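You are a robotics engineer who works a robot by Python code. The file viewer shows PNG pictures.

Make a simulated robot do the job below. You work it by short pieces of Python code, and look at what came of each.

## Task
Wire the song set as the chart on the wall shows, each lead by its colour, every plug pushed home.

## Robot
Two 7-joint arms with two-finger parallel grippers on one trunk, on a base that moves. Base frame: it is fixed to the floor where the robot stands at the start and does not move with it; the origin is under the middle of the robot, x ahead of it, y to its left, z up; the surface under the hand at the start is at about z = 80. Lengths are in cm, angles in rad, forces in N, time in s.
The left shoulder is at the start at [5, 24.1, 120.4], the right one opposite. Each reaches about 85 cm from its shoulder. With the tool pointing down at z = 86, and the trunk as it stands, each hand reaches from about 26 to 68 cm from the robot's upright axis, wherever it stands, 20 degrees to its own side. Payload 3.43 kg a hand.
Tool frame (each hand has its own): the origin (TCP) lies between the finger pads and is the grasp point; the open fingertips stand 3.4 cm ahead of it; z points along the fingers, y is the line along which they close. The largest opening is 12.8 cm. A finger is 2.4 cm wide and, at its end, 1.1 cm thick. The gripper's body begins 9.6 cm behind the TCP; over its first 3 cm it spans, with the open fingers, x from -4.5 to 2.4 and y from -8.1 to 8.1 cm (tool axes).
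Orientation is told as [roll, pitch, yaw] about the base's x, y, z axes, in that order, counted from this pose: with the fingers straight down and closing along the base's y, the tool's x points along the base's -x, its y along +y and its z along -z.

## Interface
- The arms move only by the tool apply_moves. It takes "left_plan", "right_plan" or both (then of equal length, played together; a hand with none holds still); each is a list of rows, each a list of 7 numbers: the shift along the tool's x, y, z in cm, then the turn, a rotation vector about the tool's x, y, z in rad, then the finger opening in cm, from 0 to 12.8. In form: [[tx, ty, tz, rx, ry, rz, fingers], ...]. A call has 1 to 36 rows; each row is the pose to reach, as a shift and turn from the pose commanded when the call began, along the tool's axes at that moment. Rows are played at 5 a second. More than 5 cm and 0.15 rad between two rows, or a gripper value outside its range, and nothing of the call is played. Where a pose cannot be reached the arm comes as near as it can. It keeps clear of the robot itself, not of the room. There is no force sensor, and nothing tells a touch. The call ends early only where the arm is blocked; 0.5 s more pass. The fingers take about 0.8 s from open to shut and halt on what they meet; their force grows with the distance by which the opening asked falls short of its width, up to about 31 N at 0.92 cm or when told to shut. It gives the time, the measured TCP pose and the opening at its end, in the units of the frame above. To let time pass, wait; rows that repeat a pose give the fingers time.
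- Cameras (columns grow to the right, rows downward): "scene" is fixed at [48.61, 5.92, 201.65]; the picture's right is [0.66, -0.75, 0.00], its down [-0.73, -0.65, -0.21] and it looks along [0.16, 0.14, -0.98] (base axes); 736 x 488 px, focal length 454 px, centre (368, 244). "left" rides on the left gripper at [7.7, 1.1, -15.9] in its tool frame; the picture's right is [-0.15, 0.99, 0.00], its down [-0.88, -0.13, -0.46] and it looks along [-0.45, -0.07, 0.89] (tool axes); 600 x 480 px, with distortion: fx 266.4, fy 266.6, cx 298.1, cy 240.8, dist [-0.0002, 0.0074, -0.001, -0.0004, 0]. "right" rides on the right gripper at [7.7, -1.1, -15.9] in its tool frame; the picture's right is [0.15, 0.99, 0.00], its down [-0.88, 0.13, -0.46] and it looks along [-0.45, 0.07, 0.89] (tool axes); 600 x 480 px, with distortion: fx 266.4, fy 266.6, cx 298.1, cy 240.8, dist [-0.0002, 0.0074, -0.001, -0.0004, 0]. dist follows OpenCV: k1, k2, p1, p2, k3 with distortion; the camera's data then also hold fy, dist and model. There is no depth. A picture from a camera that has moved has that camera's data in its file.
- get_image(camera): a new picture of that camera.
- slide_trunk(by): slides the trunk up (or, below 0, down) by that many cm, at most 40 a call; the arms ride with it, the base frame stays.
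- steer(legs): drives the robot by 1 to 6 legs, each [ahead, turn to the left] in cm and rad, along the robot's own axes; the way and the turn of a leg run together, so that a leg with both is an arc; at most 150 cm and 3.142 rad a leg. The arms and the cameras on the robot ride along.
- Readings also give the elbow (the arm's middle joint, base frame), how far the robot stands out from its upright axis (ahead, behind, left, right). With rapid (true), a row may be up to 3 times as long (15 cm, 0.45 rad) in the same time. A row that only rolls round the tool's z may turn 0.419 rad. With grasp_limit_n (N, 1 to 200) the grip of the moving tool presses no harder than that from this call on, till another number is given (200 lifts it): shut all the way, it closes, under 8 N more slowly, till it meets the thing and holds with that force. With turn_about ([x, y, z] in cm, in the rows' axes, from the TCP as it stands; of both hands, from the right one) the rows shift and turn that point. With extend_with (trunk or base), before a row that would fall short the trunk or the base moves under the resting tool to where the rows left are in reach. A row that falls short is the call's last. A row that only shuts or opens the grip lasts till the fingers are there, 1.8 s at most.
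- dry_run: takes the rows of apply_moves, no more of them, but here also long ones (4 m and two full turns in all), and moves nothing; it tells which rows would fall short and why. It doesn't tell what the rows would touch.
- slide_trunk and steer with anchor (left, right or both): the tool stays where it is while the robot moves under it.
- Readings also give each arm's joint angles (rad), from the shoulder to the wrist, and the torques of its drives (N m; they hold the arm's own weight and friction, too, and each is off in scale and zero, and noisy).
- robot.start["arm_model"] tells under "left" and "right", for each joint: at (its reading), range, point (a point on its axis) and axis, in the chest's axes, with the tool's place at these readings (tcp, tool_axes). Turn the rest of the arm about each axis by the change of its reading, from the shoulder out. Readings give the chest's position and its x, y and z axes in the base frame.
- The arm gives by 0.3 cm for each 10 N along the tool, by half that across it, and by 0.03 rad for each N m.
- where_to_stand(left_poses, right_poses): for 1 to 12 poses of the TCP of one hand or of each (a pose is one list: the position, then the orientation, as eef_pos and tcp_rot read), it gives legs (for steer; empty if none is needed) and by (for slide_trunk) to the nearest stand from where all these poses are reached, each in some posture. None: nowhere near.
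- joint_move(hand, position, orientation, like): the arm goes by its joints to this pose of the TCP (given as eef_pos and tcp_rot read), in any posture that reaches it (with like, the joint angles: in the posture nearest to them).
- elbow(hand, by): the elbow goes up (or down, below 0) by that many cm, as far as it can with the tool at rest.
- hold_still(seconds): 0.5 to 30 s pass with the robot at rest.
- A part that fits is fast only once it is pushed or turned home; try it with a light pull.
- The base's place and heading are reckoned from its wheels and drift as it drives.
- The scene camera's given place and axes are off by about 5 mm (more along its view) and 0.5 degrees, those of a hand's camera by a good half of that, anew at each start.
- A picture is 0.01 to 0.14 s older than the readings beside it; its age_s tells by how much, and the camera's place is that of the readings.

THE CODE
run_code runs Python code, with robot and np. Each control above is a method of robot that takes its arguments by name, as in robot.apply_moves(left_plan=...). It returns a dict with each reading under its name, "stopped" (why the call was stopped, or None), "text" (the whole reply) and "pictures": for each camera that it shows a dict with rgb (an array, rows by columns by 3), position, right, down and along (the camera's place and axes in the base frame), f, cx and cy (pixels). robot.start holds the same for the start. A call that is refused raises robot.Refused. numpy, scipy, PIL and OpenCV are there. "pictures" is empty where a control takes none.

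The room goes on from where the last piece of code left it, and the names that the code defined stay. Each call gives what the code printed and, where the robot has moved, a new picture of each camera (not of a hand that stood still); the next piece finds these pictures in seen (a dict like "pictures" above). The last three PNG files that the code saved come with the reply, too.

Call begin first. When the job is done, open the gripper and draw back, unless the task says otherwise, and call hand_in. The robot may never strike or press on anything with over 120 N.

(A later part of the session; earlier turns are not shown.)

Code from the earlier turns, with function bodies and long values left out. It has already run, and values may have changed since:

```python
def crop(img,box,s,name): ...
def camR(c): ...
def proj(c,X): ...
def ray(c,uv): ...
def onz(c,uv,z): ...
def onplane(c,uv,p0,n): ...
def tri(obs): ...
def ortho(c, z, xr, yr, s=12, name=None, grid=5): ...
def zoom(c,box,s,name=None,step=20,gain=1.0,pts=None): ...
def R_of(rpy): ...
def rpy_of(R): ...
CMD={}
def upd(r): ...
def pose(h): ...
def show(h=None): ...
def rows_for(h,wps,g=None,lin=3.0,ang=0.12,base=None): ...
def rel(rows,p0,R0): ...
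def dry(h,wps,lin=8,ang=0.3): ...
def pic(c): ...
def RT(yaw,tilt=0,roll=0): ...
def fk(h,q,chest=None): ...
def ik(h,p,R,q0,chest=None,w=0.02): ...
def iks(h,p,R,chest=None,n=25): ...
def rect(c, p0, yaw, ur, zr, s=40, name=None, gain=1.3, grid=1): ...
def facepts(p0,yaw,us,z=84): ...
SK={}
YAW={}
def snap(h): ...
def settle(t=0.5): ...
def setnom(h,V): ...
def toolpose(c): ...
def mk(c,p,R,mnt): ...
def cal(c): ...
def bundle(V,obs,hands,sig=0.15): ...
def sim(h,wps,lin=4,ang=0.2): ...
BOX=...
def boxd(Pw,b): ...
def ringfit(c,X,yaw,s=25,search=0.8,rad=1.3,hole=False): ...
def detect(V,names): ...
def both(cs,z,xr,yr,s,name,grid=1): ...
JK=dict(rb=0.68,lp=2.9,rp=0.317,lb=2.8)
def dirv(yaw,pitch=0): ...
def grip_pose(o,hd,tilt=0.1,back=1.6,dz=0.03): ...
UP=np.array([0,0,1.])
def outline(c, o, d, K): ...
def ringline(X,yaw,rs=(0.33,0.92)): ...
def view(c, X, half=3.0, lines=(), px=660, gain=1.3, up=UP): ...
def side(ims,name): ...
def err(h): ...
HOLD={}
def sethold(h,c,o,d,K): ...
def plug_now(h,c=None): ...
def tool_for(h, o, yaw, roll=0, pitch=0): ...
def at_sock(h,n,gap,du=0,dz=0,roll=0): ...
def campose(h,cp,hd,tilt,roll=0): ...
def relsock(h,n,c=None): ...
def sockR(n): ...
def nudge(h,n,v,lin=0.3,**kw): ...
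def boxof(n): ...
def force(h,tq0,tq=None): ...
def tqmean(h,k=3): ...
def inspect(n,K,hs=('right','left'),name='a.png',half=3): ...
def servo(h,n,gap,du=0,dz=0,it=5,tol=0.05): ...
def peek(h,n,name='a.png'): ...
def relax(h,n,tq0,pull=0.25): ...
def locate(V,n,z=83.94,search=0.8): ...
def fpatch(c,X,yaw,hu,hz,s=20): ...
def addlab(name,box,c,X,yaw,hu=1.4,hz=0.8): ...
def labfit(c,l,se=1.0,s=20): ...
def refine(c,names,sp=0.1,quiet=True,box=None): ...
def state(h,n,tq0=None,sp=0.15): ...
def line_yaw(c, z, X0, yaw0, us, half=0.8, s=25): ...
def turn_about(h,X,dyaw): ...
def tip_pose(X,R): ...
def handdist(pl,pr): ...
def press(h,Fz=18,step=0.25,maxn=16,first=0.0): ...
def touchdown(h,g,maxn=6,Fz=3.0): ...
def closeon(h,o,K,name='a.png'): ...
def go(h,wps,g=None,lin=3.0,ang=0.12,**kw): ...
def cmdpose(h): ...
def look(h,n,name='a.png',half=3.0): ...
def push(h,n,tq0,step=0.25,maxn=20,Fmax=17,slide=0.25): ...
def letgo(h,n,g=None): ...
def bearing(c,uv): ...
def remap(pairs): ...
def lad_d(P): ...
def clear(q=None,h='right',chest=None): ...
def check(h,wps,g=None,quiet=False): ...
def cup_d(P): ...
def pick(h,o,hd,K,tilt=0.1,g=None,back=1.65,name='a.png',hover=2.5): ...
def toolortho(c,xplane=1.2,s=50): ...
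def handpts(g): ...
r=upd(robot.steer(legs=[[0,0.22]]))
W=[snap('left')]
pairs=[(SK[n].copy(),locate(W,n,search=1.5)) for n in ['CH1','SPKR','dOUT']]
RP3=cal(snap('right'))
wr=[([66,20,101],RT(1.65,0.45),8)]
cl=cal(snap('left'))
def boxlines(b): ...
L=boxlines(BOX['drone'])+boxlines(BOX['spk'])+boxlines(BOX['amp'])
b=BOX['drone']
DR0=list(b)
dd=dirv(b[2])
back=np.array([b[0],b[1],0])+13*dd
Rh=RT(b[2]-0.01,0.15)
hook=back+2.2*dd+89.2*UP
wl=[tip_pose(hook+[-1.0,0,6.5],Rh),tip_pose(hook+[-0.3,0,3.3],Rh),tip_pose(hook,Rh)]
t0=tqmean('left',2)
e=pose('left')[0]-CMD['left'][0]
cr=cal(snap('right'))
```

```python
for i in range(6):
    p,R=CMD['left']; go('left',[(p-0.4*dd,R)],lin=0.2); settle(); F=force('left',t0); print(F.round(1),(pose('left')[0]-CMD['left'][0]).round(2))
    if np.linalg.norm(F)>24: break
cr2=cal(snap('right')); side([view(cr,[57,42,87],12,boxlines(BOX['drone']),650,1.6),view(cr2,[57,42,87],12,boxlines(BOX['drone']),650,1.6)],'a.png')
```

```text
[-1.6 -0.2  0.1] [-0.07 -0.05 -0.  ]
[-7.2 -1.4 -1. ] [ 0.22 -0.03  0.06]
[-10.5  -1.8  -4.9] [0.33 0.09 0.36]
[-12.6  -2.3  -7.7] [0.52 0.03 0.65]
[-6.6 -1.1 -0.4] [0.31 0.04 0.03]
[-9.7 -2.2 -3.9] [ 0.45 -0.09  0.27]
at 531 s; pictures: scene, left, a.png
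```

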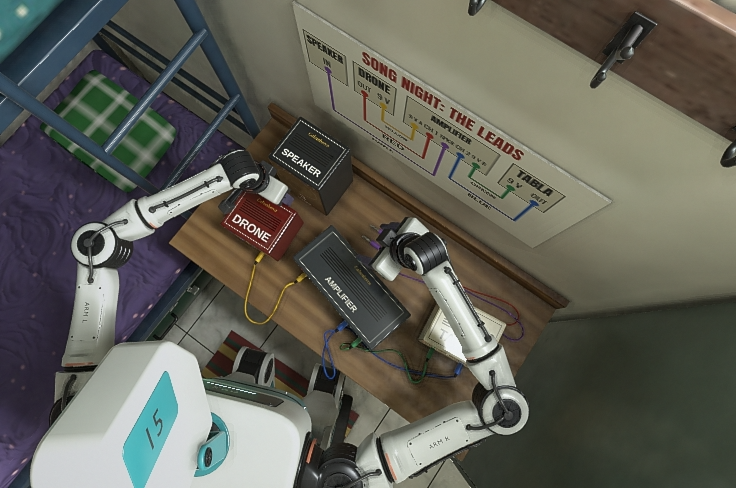

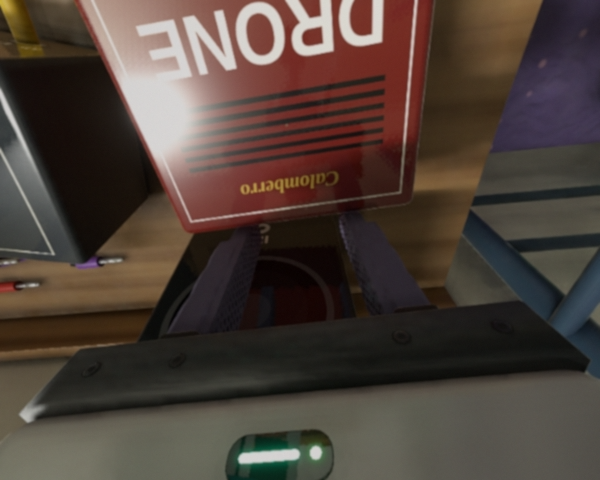

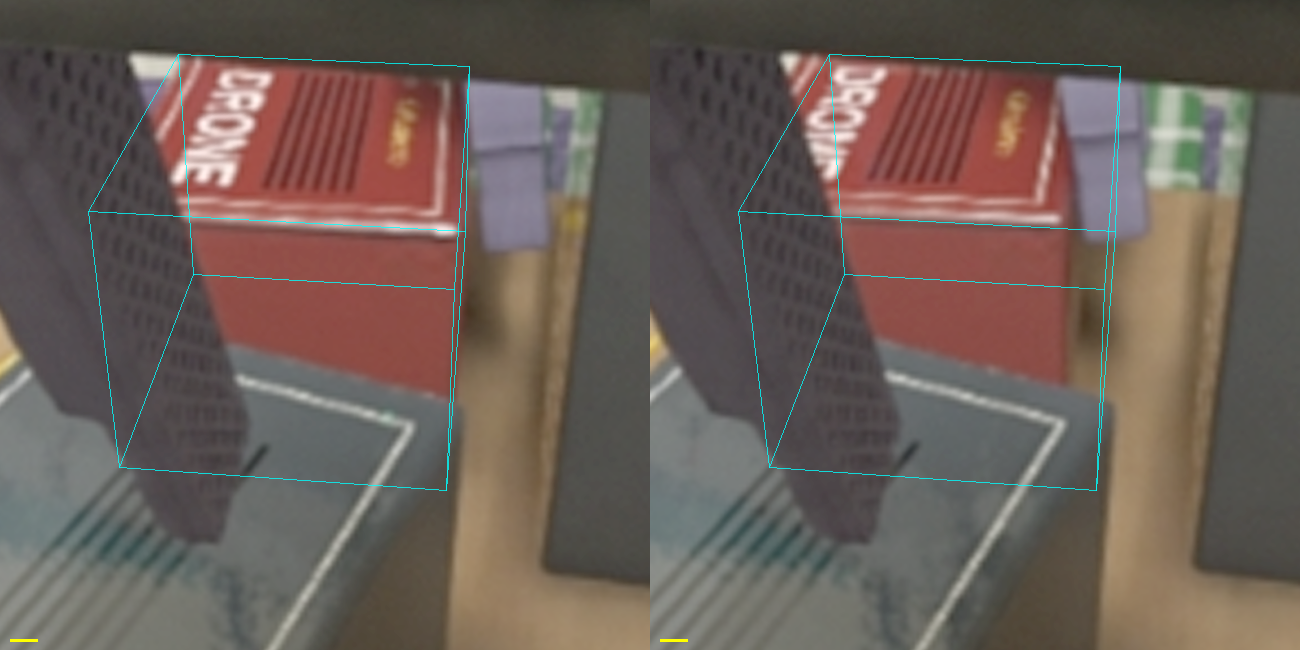

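```python
for i in range(3):
    p,R=CMD['left']; go('left',[(p-0.4*dd,R)],lin=0.2); settle(); F=force('left',t0); print(F.round(1),(pose('left')[0]-CMD['left'][0]).round(2))
p,R=CMD['left']; go('left',[(p+1.2*dd,R)],lin=0.2); settle()
cl=cal(snap('left')); cr2=cal(snap('right'))
ortho(cl,91.8,(44,68),(36,60),30,'a.png',1)
b2=list(BOX['drone']); b2[:2]=list(np.array(b2[:2])-2.6*dd[:2])
side([view(cr2,[57,42,87],12,boxlines(b2),650,1.6)],'b.png')
```

```text
[-11.9  -2.4  -6.7] [ 0.48 -0.01  0.58]
[-7.2 -1.2 -0.9] [0.18 0.03 0.13]
[-11.4  -2.   -6. ] [0.34 0.06 0.45]
at 536 s; pictures: scene, left, a.png, b.png
```

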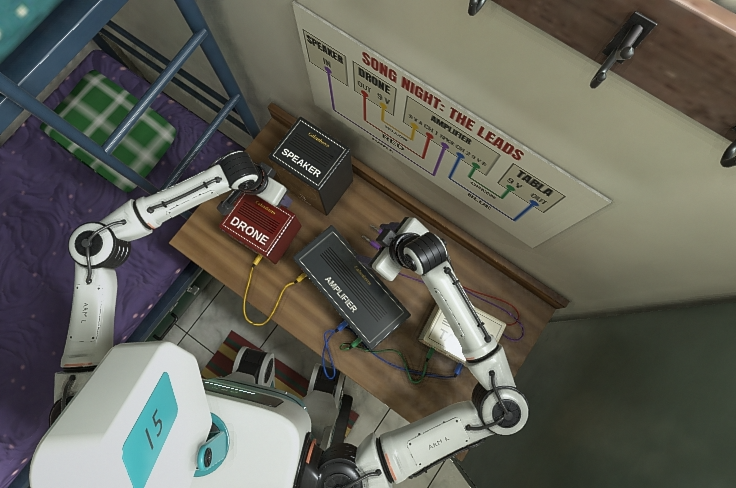

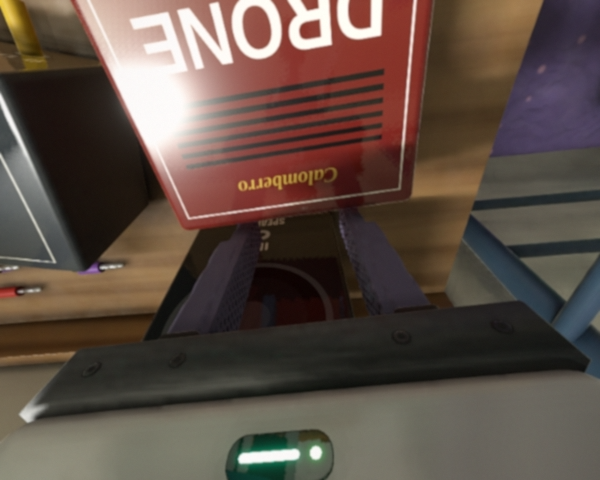

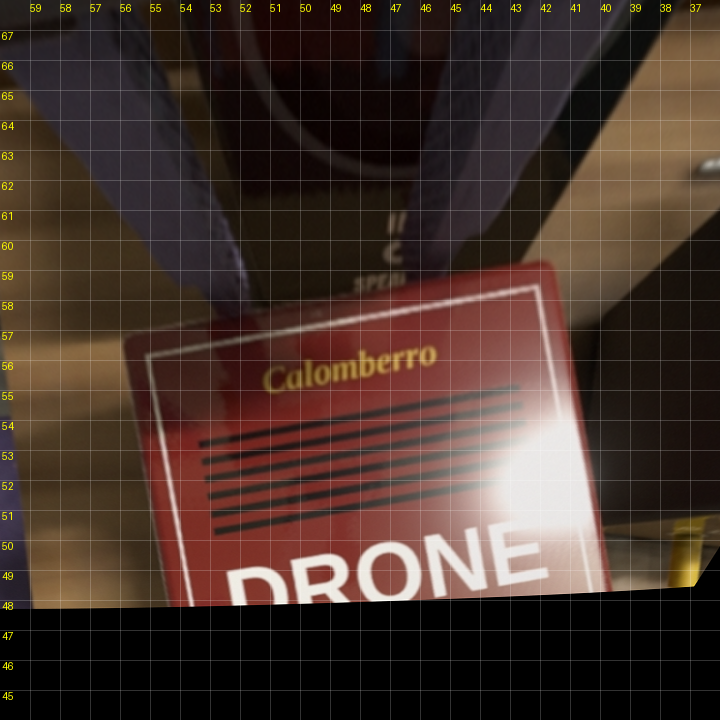

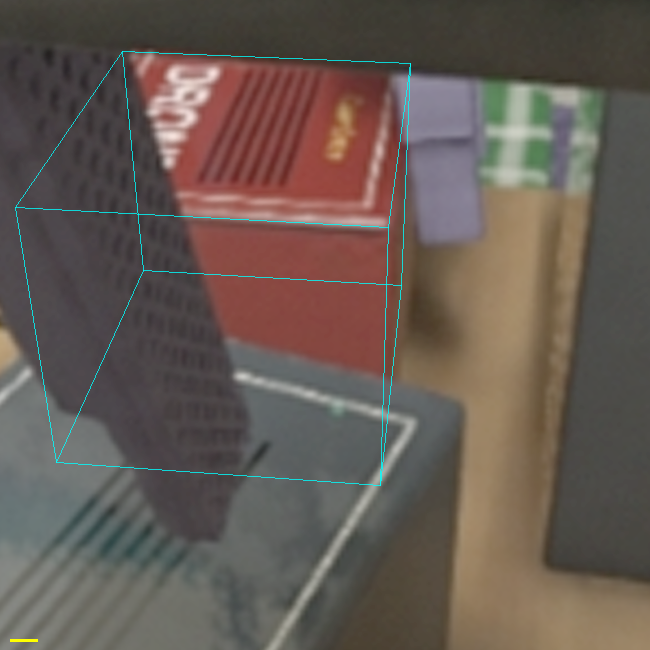

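```python
BOX['drone']=b2
back=np.array([b2[0],b2[1],0])+13*dd
Rh=RT(b2[2]-0.005,0.0); hook=back+1.5*dd+84*UP
wl=[tip_pose(hook+5.3*UP,Rh),tip_pose(hook,Rh)]
check('left',wl,g=6); dry('left',wl)
go('left',wl[:1],lin=0.3,ang=0.04); settle(); t0=tqmean('left',2); err('left')
ok=True
for z in (3.5,1.7,0):
    go('left',[tip_pose(hook+z*UP,Rh)],lin=0.5); settle(); F=force('left',t0); print(F.round(1),pose('left')[0]-CMD['left'][0])
    if np.linalg.norm(F)>5: ok=False; break
if ok:
    for i in range(6):
        p,R=CMD['left']; go('left',[(p-1.0*dd,R)],lin=0.2); settle(); F=force('left',t0); print(F.round(1),(pose('left')[0]-CMD['left'][0]).round(2))
        if np.linalg.norm(F)>26: break
    p,R=CMD['left']; go('left',[(p+1.2*dd,R)],lin=0.3); settle()
cl=cal(snap('left')); ortho(cl,91.8,(40,64),(34,58),30,'a.png',1)
```

```text
near: {'drone': (0.28, [59.5, 49.0, 87.4]), 'spk': (0.56, [59.5, 49.0, 87.4])}
every row is in reach
left pos err [0.053 0.077 0.1  ] rot err [-0.004 -0.004 -0.002] w 6.01 tq [16.33, 0.76, 4.44, -0.6, -0.14, -0.34, 0.0]
[ 0.7 -0.1 -3.2] [-0.127  0.097  0.01 ]
[  4.   -4.1 -33.9] [-0.127  0.097  1.8  ]
at 542 s; pictures: scene, left, a.png
```

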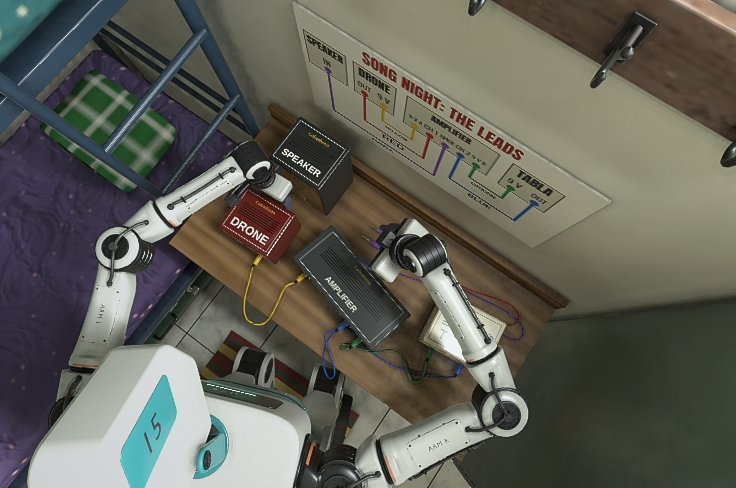

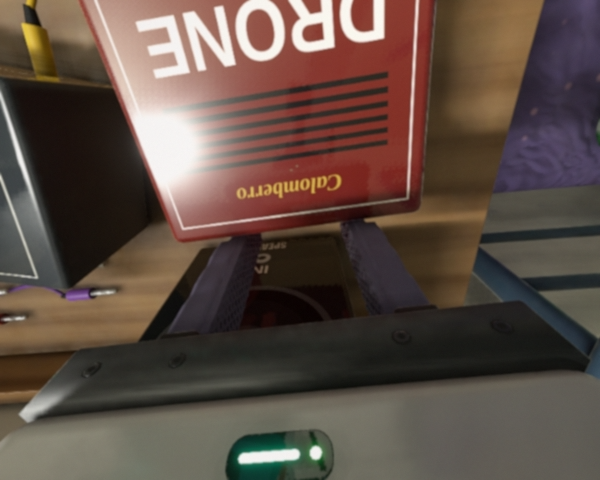

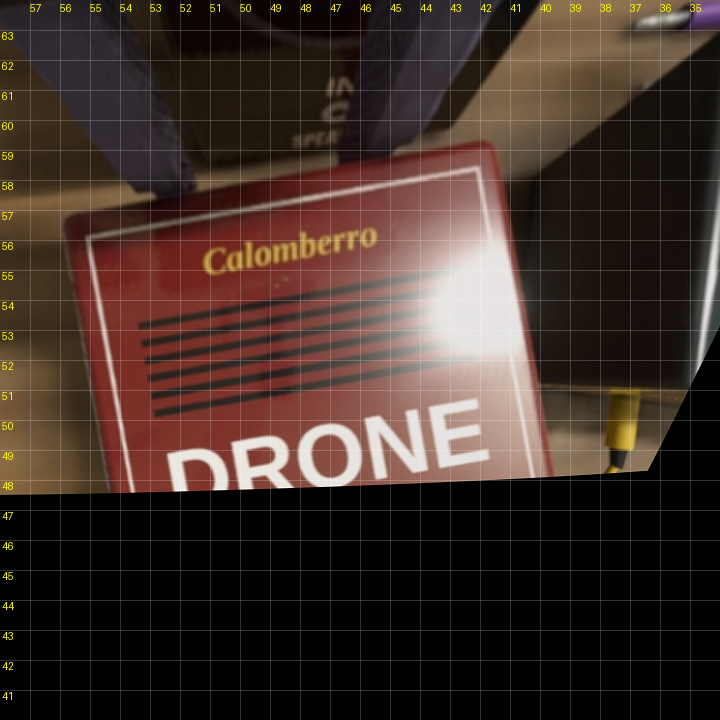

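```python
show('left'); print(t0)
go('left',[tip_pose(hook+4.4*UP,Rh)],lin=0.6); settle(); print(force('left',t0).round(1)); err('left')
wr=[([66,18,103],RT(1.65,0.75),12)]; sim('right',wr)
if check('right',wr)>1.2: go('right',wr)
settle(); cr2=cal(snap('right'))
side([view(cr2,[61,47,95],10,boxlines(BOX['drone'])+boxlines(BOX['spk']),700,1.6),view(cr2,[61,47,95],10,(),700,1.6)],'a.png')
```

```text
left pos [59.41, 49.14, 90.9] rot [0.0, 0.0, 0.181] w 6.01 elb [30.0, 53.96, 114.87] q [1.625, 0.136, -1.644, 0.876, 1.656, -1.557, 0.405] tq [-1.58, -2.45, -2.01, 1.39, 0.65, 0.93, 0.03]
t 542.1 base [11.49, 13.35, 0.514] chest [11.43, 13.29, 113.11]
[16.365  0.915  4.52  -0.65  -0.12  -0.34  -0.005]
[-1.3  0.5  0.5]
left pos err [-0.097 -0.113  0.03 ] rot err [-0.005 -0.002 -0.003] w 6.03 tq [16.24, 1.81, 4.48, -0.37, -0.18, -0.69, 0.04]
sim: cupboard clearance 4.1 err 0.0 end q [ 1.613  1.213 -1.42   1.819  2.025 -1.106 -0.586] elbow [ 52.736 -23.769 114.767]
near: {}
at 546 s; pictures: scene, right, left, a.png
```

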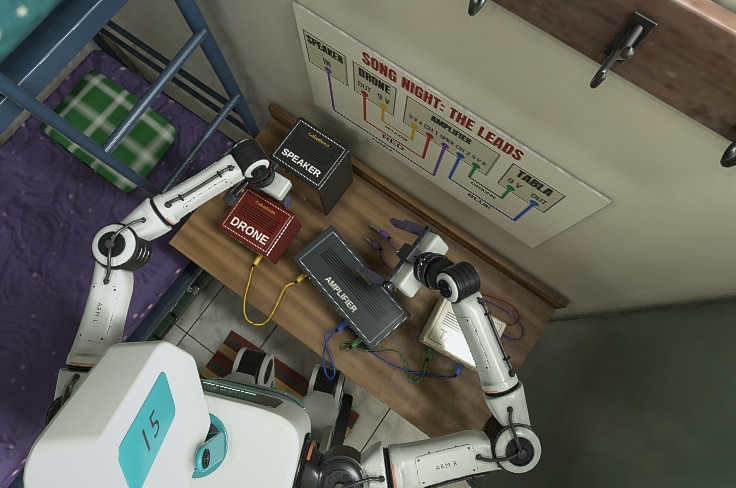

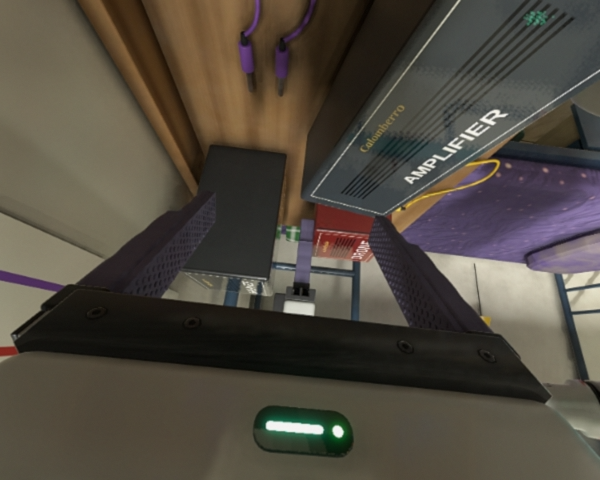

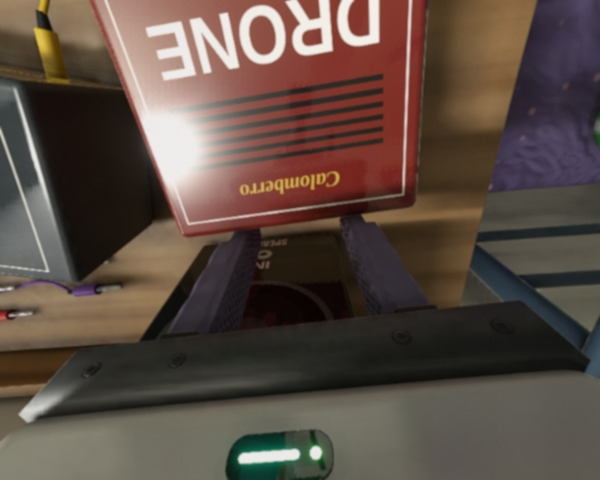

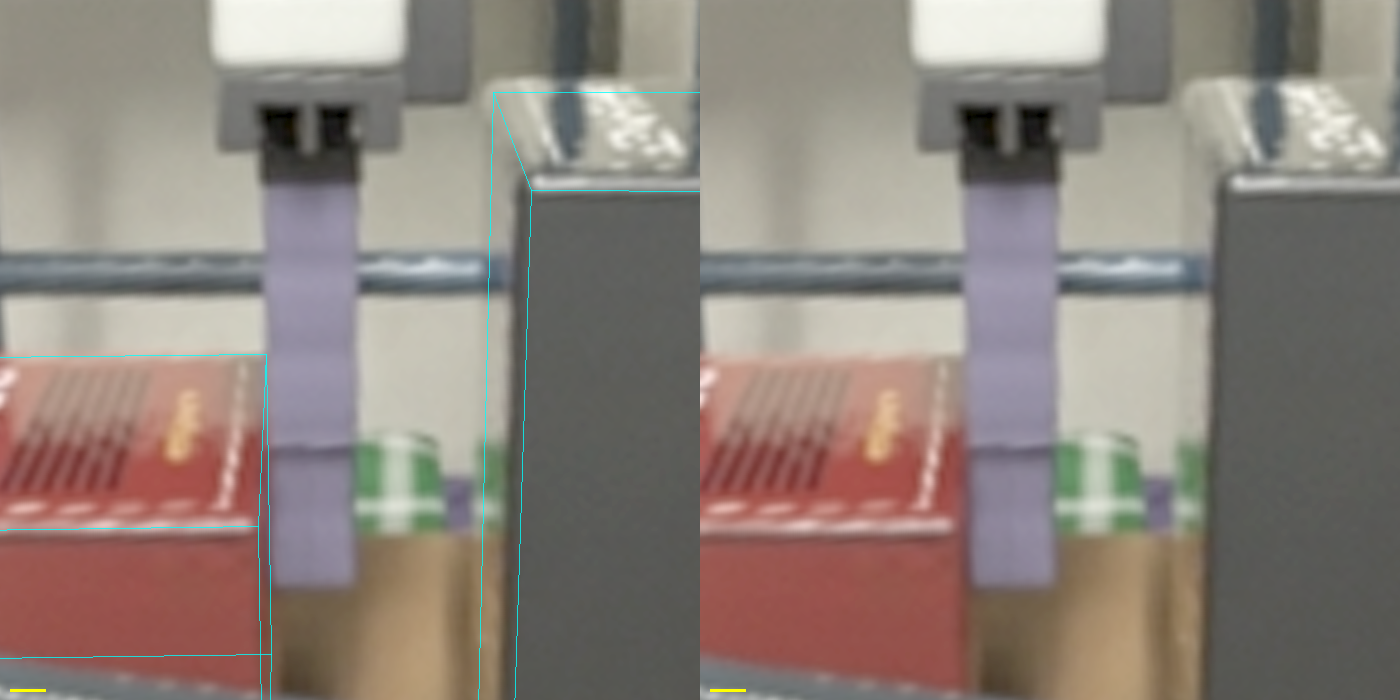

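```python
BOX['spk']=[65.15,46.0,0.13,14.6,13,101.9]
for i in range(4):
    p,R=CMD['left']; go('left',[(p-0.5*dd,R)],lin=0.17); settle(); F=force('left',t0); print(F.round(1),(pose('left')[0]-CMD['left'][0]).round(2))
p,R=CMD['left']; go('left',[(p+1.1*dd,R)],lin=0.3); settle(); print(force('left',t0).round(1))
cr2=cal(snap('right')); side([view(cr2,[60,47,93],10,(),700,1.6)],'a.png')
cl=cal(snap('left')); ortho(cl,91.8,(40,64),(34,58),30,'b.png',1); show('left')
```

```text
[-8.5 -2.4 -1.8] [0.28 0.17 0.15]
[-8.2 -2.8 -1.5] [0.39 0.08 0.03]
[-8.4 -1.9 -2.4] [0.4  0.09 0.08]
[-8.7 -1.1 -1.8] [0.26 0.14 0.11]
[ 1.  -0.4 -0. ]
left pos [58.51, 48.86, 91.72] rot [-0.002, 0.001, 0.179] w 6.04 elb [29.56, 55.17, 115.29] q [1.623, 0.188, -1.625, 0.981, 1.641, -1.564, 0.459] tq [16.23, 1.17, 5.06, -0.15, -0.12, -0.04, -0.01]
t 552.7 base [11.49, 13.35, 0.514] chest [11.69, 13.41, 113.85]
at 553 s; pictures: scene, left, a.png, b.png
```

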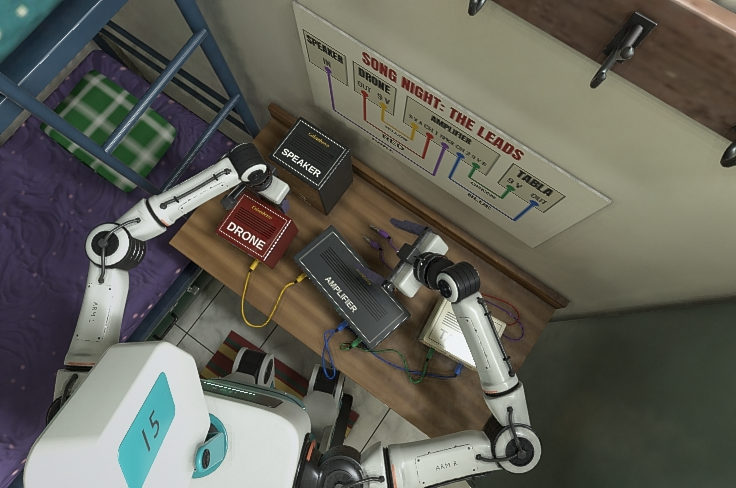

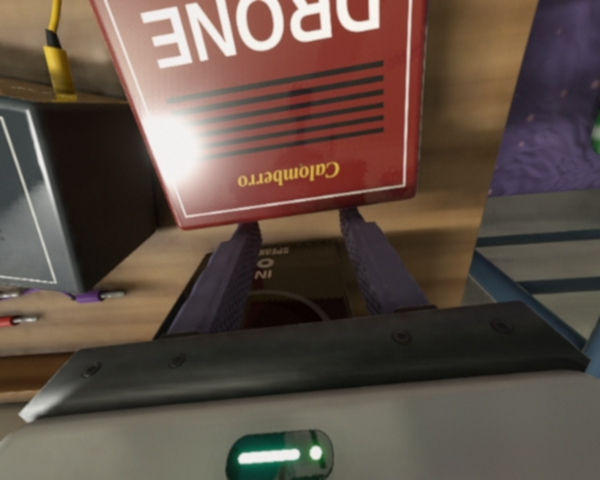

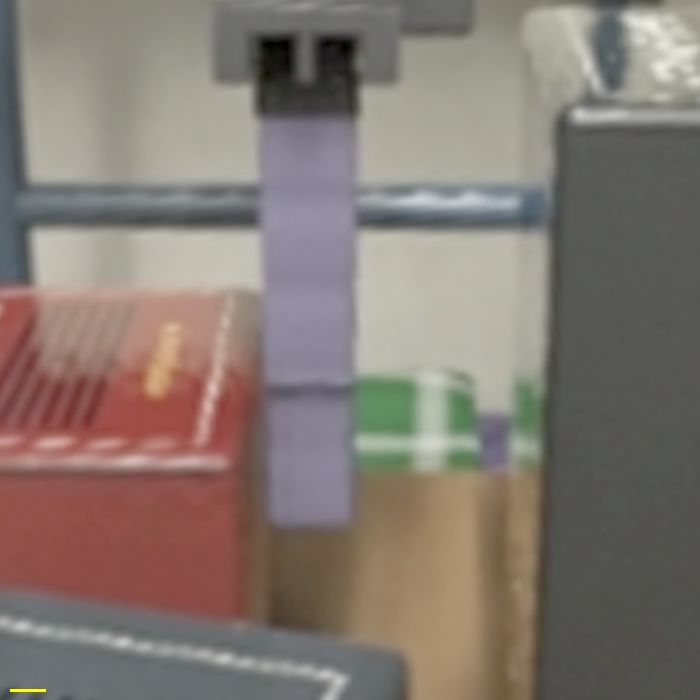

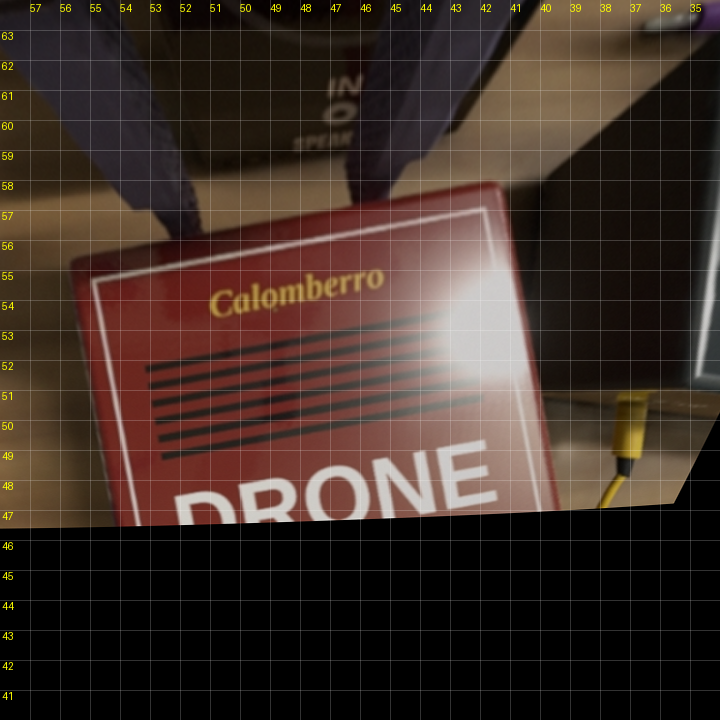

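```python
for i in range(5):
    p,R=CMD['left']; go('left',[(p-1.06*dd,R)],lin=0.18); settle(); F=force('left',t0); print(F.round(1),(pose('left')[0]-CMD['left'][0]).round(2))
    if np.linalg.norm(F)>18: break
p,R=CMD['left']; go('left',[(p+1.3*dd,R)],lin=0.3); go('left',[(p+1.3*dd+6*UP,R)],lin=1); settle()
cl=cal(snap('left')); ortho(cl,91.8,(36,60),(34,58),30,'b.png',1)
wl=[([57,46,98],RT(0.13,0.2),9)]
check('left',wl); go('left',wl); settle(); S1=snap('left')
SK['sIN']=np.array([65.15,46.0,83.94]); YAW['sIN']=0.13
rect(cal(S1),SK['sIN'],0.13,(-9,9),(78,96),40,'a.png',1.8)
```

```text
[-6.9 -1.2 -0.9] [ 0.31  0.09 -0.03]
[-10.   -2.8  -2.4] [0.43 0.04 0.2 ]
[-8.3 -2.5 -1.7] [ 0.35 -0.11  0.19]
[-6.9 -2.2 -1. ] [0.16 0.1  0.01]
[-8.1 -2.6 -1.4] [0.33 0.05 0.23]
near: {'drone': (2.59, [55.5, 47.4, 97.9])}
at 567 s; pictures: scene, left, b.png, a.png
```

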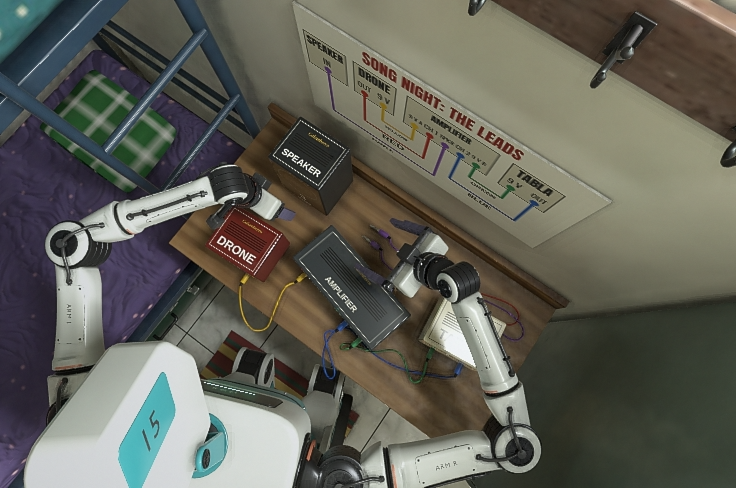

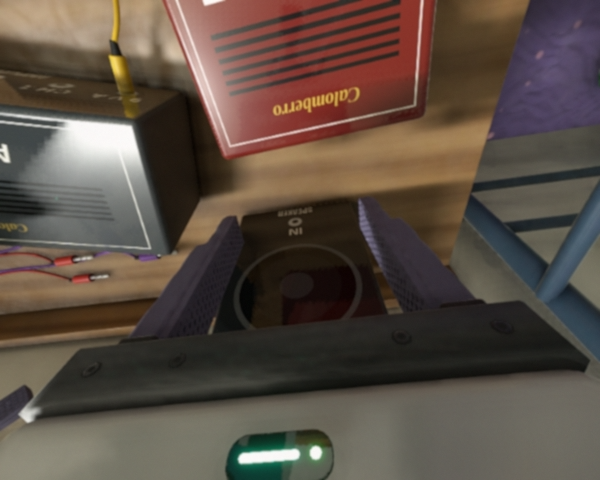

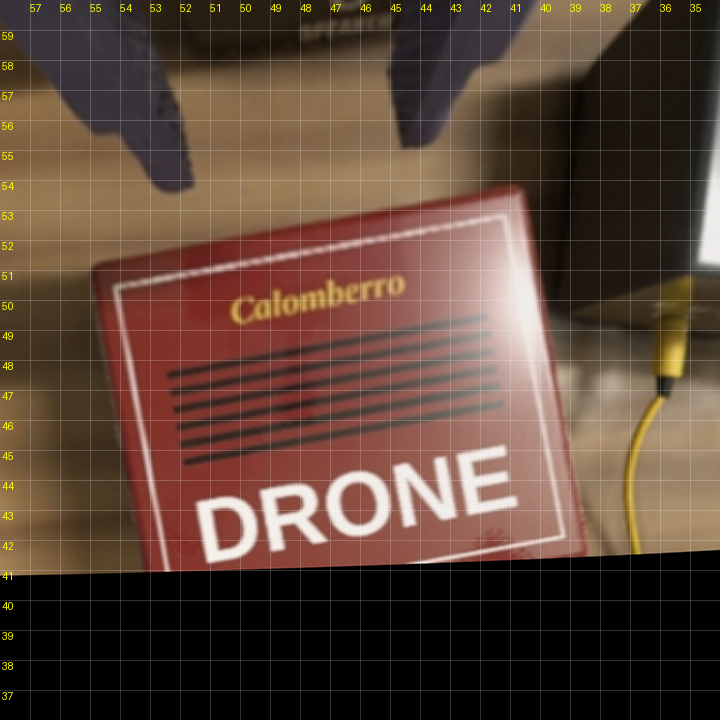

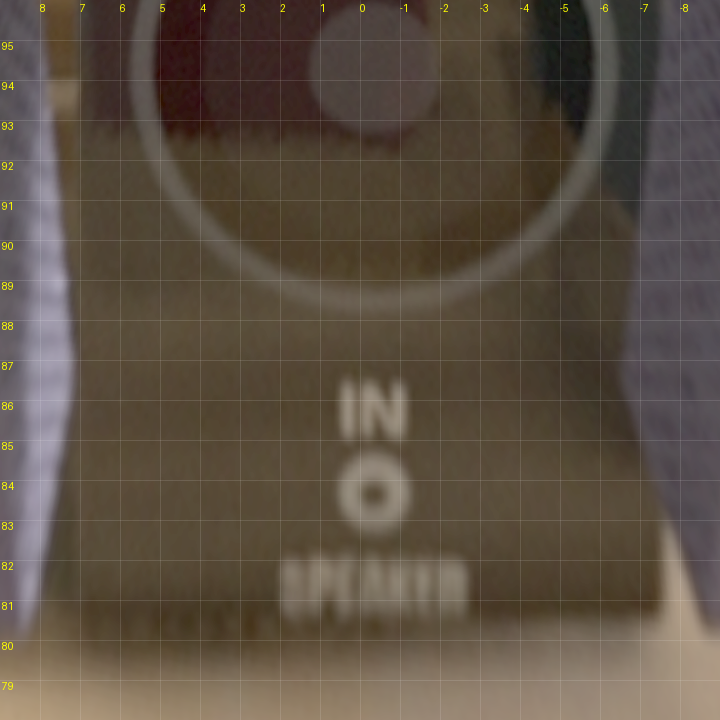

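```python
BOX['drone'][:3]=[39.8,45.6,0.18]
for n in('dOUT','d9V'): SK[n]=SK[n]+[39.8-DR0[0],45.6-DR0[1],0]; YAW[n]=0.18
W=[S1]
for w in [([59,46,91],RT(0.13,0.35),7),([57,50,97],RT(-0.4,0.3),10),([57,42,97],RT(0.6,0.35),10),([58,45,108],RT(0.13,0.2),12),([66,46,108],RT(0.13,0.15),12)]:
    if check('left',[w])>1.0:
        go('left',[w]); settle(); W.append(snap('left'))
    else: print('skip',w[0])
X=locate(W,'sIN'); 
c=cal(W[-1]); ortho(c,101.9,(62,82),(36,57),40,'a.png',1)
for c in W[-2:]: print(line_yaw(cal(c),101.9,(72.5,46.5),0.13,np.linspace(-4,4,80),half=2))
for c in W[:2]: print(line_yaw(cal(c),80.4,(65.3,45.7),0.13,np.r_[np.linspace(-6,-3,30),np.linspace(3,6,30)],half=0.6))
```

```text
near: {}
near: {'drone': (1.98, [57.3, 49.4, 96.1])}
near: {'drone': (1.8, [57.0, 42.0, 97.0])}
near: {}
near: {'spk': (2.56, [66.0, 46.0, 108.0])}
sIN old [65.15 46.   83.94] on z: [65.071 45.654 83.94 ] sd [0.04  0.072 0.   ] 4 tri [64.914 45.656 84.135]
0.1260000000000001
0.1260000000000001
0.19600000000000017
0.2260000000000002
at 578 s; pictures: scene, left, a.png
```

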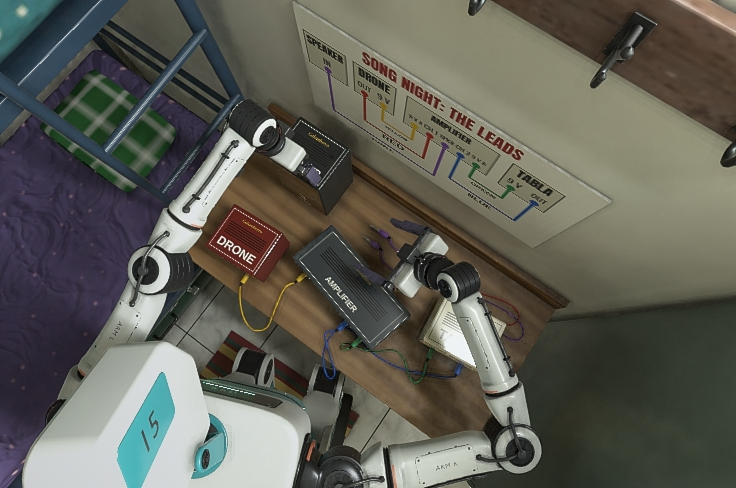

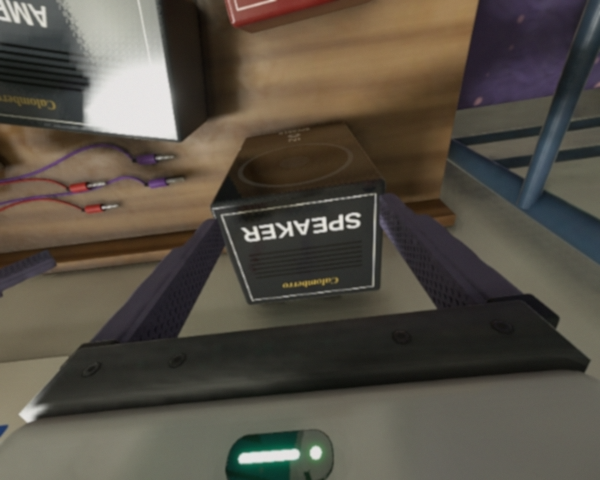

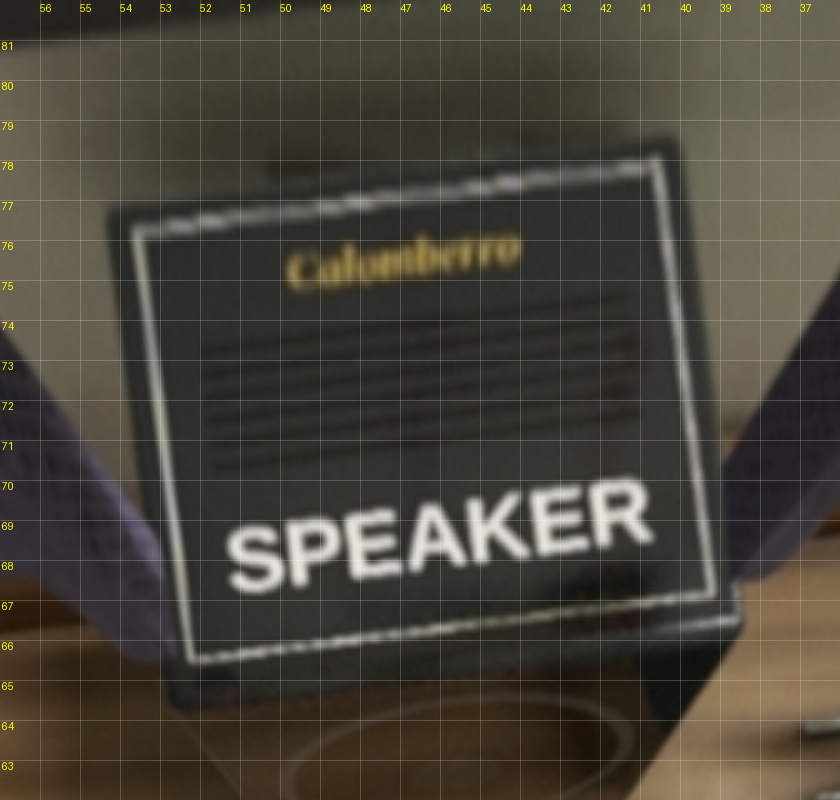

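```python
SK['sIN']=np.array([65.06,45.65,83.95]); YAW['sIN']=0.126; BOX['spk']=[65.06,45.65,0.126,14.6,13,101.9]
wl=[([52,50,108],RT(-0.2,0.3),2),([38,50,103],RT(-0.6,0.6),0)]
sim('left',wl)
if check('left',wl)>1.5: go('left',wl)
wr=[([70,19,101],RT(1.65,0.45),6),([73,20,90],RT(1.68,0.36),6)]; sim('right',wr)
if check('right',wr)>1.2: go('right',wr)
settle(); c=cal(snap('right')); ortho(c,80.68,(66,79),(16,31),70,'a.png',1)
print(onz(RP3,(175,60),80),onz(RP3,(210,235),80))
```

```text
sim: cupboard clearance 4.6 err 0.0 end q [ 1.483  1.256 -1.165  2.177  1.839 -1.259 -0.175] elbow [  0.023  67.624 113.881]
near: {'spk': (2.71, [64.6, 46.4, 108.0])}
sim: cupboard clearance 7.0 err 0.0 end q [ 1.538  0.852 -1.581  1.412  1.768 -1.24  -0.647] elbow [ 57.839 -13.648 113.267]
near: {'wall': (2.65, [73.0, 20.0, 90.0])}
[84.401 14.019 80.   ] [82.643 37.433 80.   ]
at 583 s; pictures: scene, right, left, a.png
```

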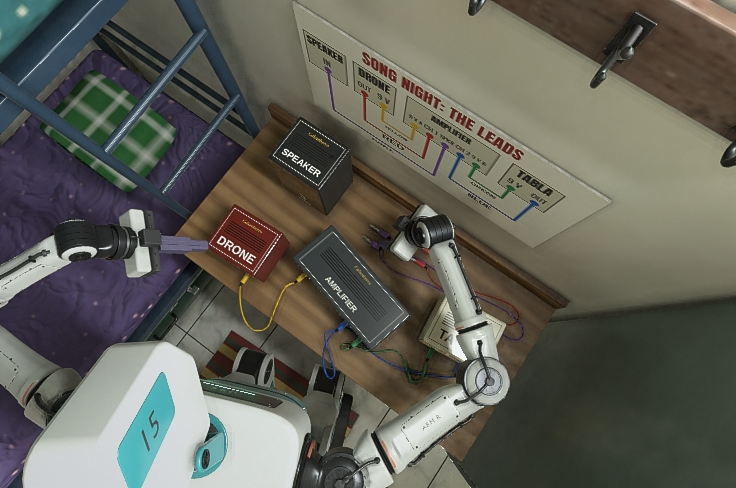

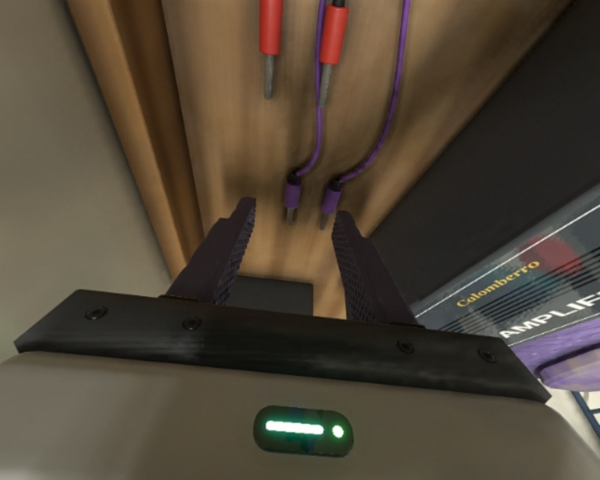

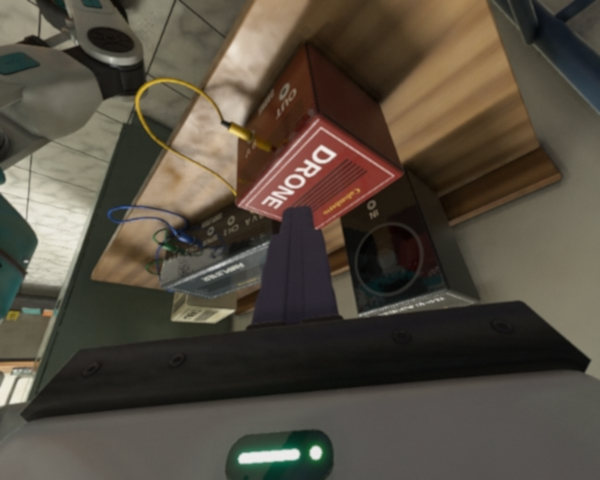

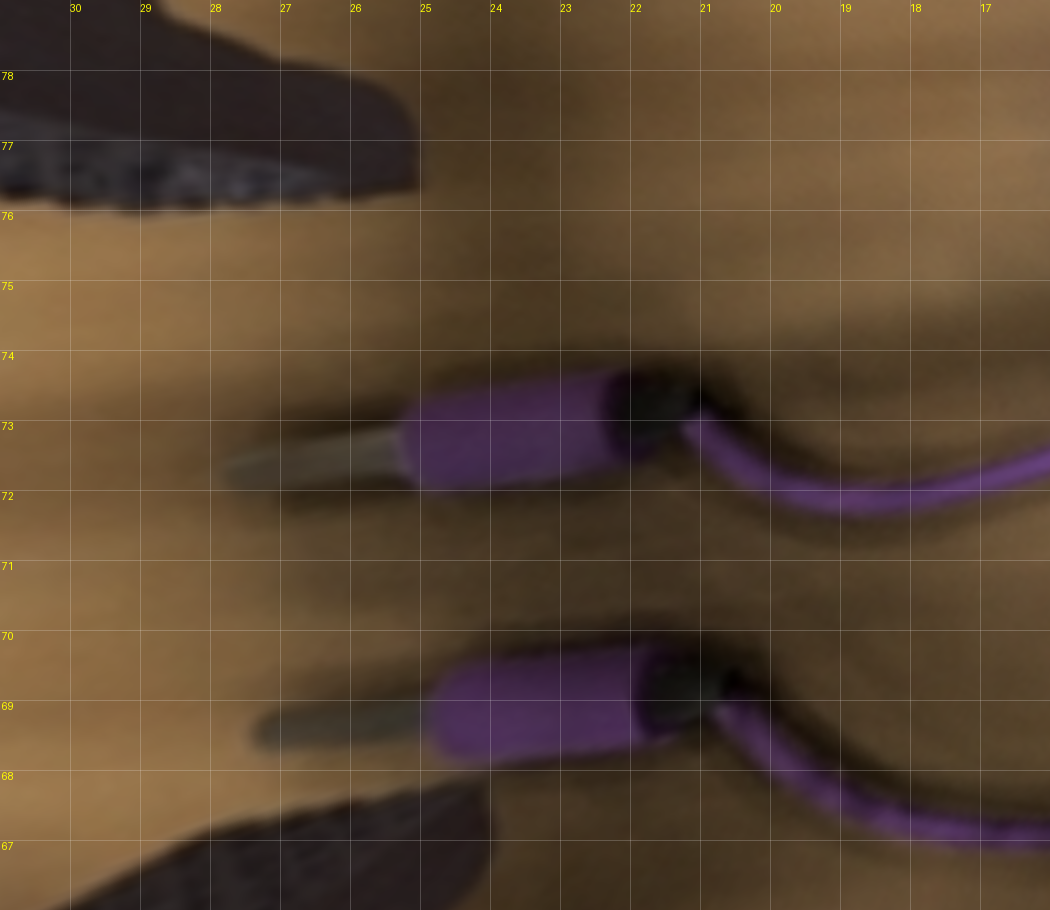

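```python
def wall_d(Pw): return (-(Pw[:,:2]-[85.8,14])@dirv(.118)[:2])
import inspect as _i
def check(h,wps,g=None,quiet=False):
    worst={}
    for p,R,gg in rows_for(h,wps,g,1.5,0.08,cmdpose(h)):
        Pw=handpts(gg)@R.T+p
        ds={k:boxd(Pw,b).min() for k,b in BOX.items()}; ds['table']=Pw[:,2].min()-80; ds['cup']=cup_d(Pw).min()
        ds['ladder']=lad_d(Pw).min(); ds['wall']=wall_d(Pw).min()
        for k,v in ds.items():
            if v<worst.get(k,(99,))[0]: worst[k]=(round(float(v),2),p.round(1).tolist())
    if not quiet: print('near:',{k:v for k,v in worst.items() if v[0]<3})
    return min(v[0] for v in worst.values())
hd=1.68; o=np.array([68.5,27.28,0])-3.0*dirv(hd)
pg,Rg=grip_pose(o,hd,0.32); check('right',[(pg+2.5*UP,Rg),(pg,Rg)],g=2.7)
PU1=pick('right',o,hd,JK,tilt=0.32,g=2.7,back=1.6)
```

```text
near: {'amp': (0.49, [69.1, 21.6, 83.6]), 'table': (0.03, [69.1, 21.6, 83.6])}
clear 14.1
err [ 0.009 -0.095 -0.181]
corner z 80.08 F [0.  0.1 0. ]
corner z 80.06 F [ 0.1 -0.1  0.6]
corner z 80.04 F [ 0.5  0.5 -4. ]
w 1.22 corner z 79.99837503383476
in hand [-1.601  0.06   3.608] [-0.949  0.     0.314]
at 593 s; pictures: scene, right, a.png
```

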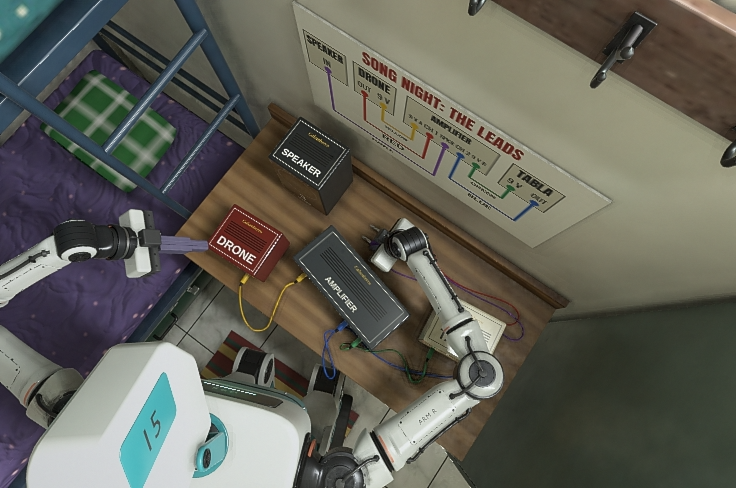

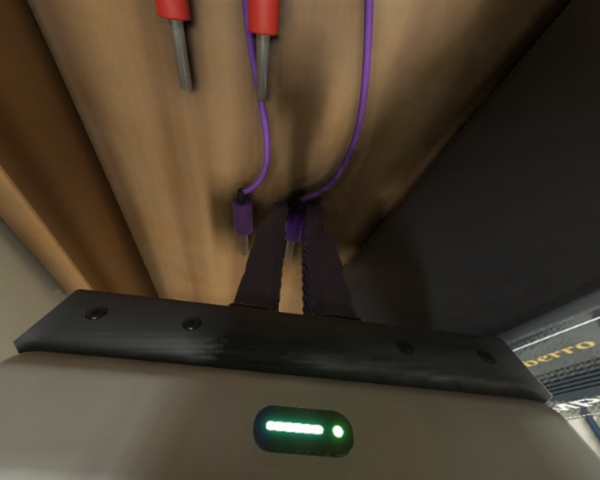

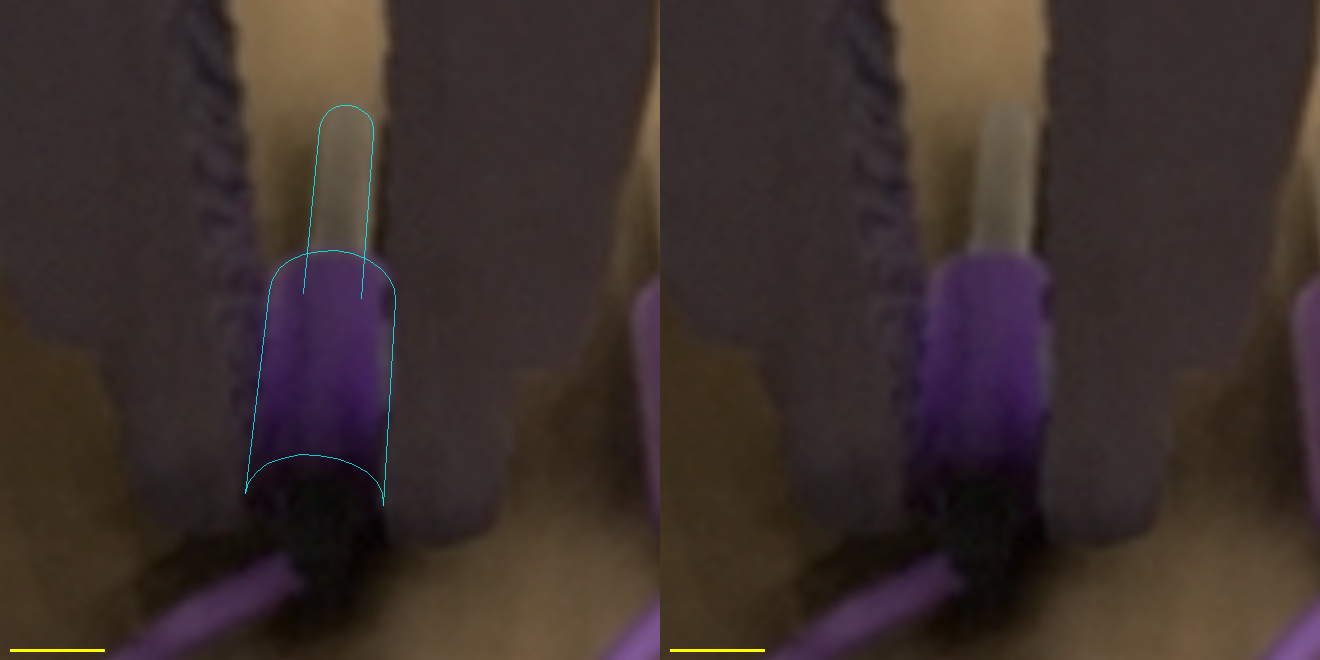

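```python
HOLD['right']['o'][1]=0.04
p,R=CMD['right']; go('right',[(p+2*UP,R)],lin=0.6); t0=tqmean('right',2)
go('right',[(p+8*UP+[0,1,0],R),(p+16*UP+[-1,3,0],R)],lin=1.5); settle(); print(force('right',t0).round(1))
wr=[tool_for('right',[61,29,97],0.3)]; sim('right',wr)
if check('right',wr)>1.5: go('right',wr,lin=1.5)
lp=campose('left',[46,61,101],-1.15,1.1); wl=[lp]; sim('left',wl)
if check('left',wl,g=0)>1.5: go('left',wl,g=0)
settle(); c1=cal(snap('right')); c2=cal(snap('left')); po,pd=plug_now('right',c1)
side([view(c,po+0.5*pd,3.5,outline(c,po,pd,JK),gain=1.5) for c in(c1,c2)],'a.png')
side([view(c,po+0.5*pd,3.5,gain=1.5) for c in(c1,c2)],'b.png')
```

```text
[-0.   0.1  0.9]
sim: cupboard clearance 16.3 err 0.0 end q [ 1.895  0.496 -1.671  1.848  1.54  -1.542  1.554] elbow [ 57.714  -3.401 122.442]
near: {}
sim: cupboard clearance 0.6 err 0.0 end q [ 1.245  0.773 -1.131  1.483  2.282 -1.19  -1.135] elbow [ 13.787  65.735 106.775]
near: {}
at 603 s; pictures: scene, right, left, a.png, b.png
```

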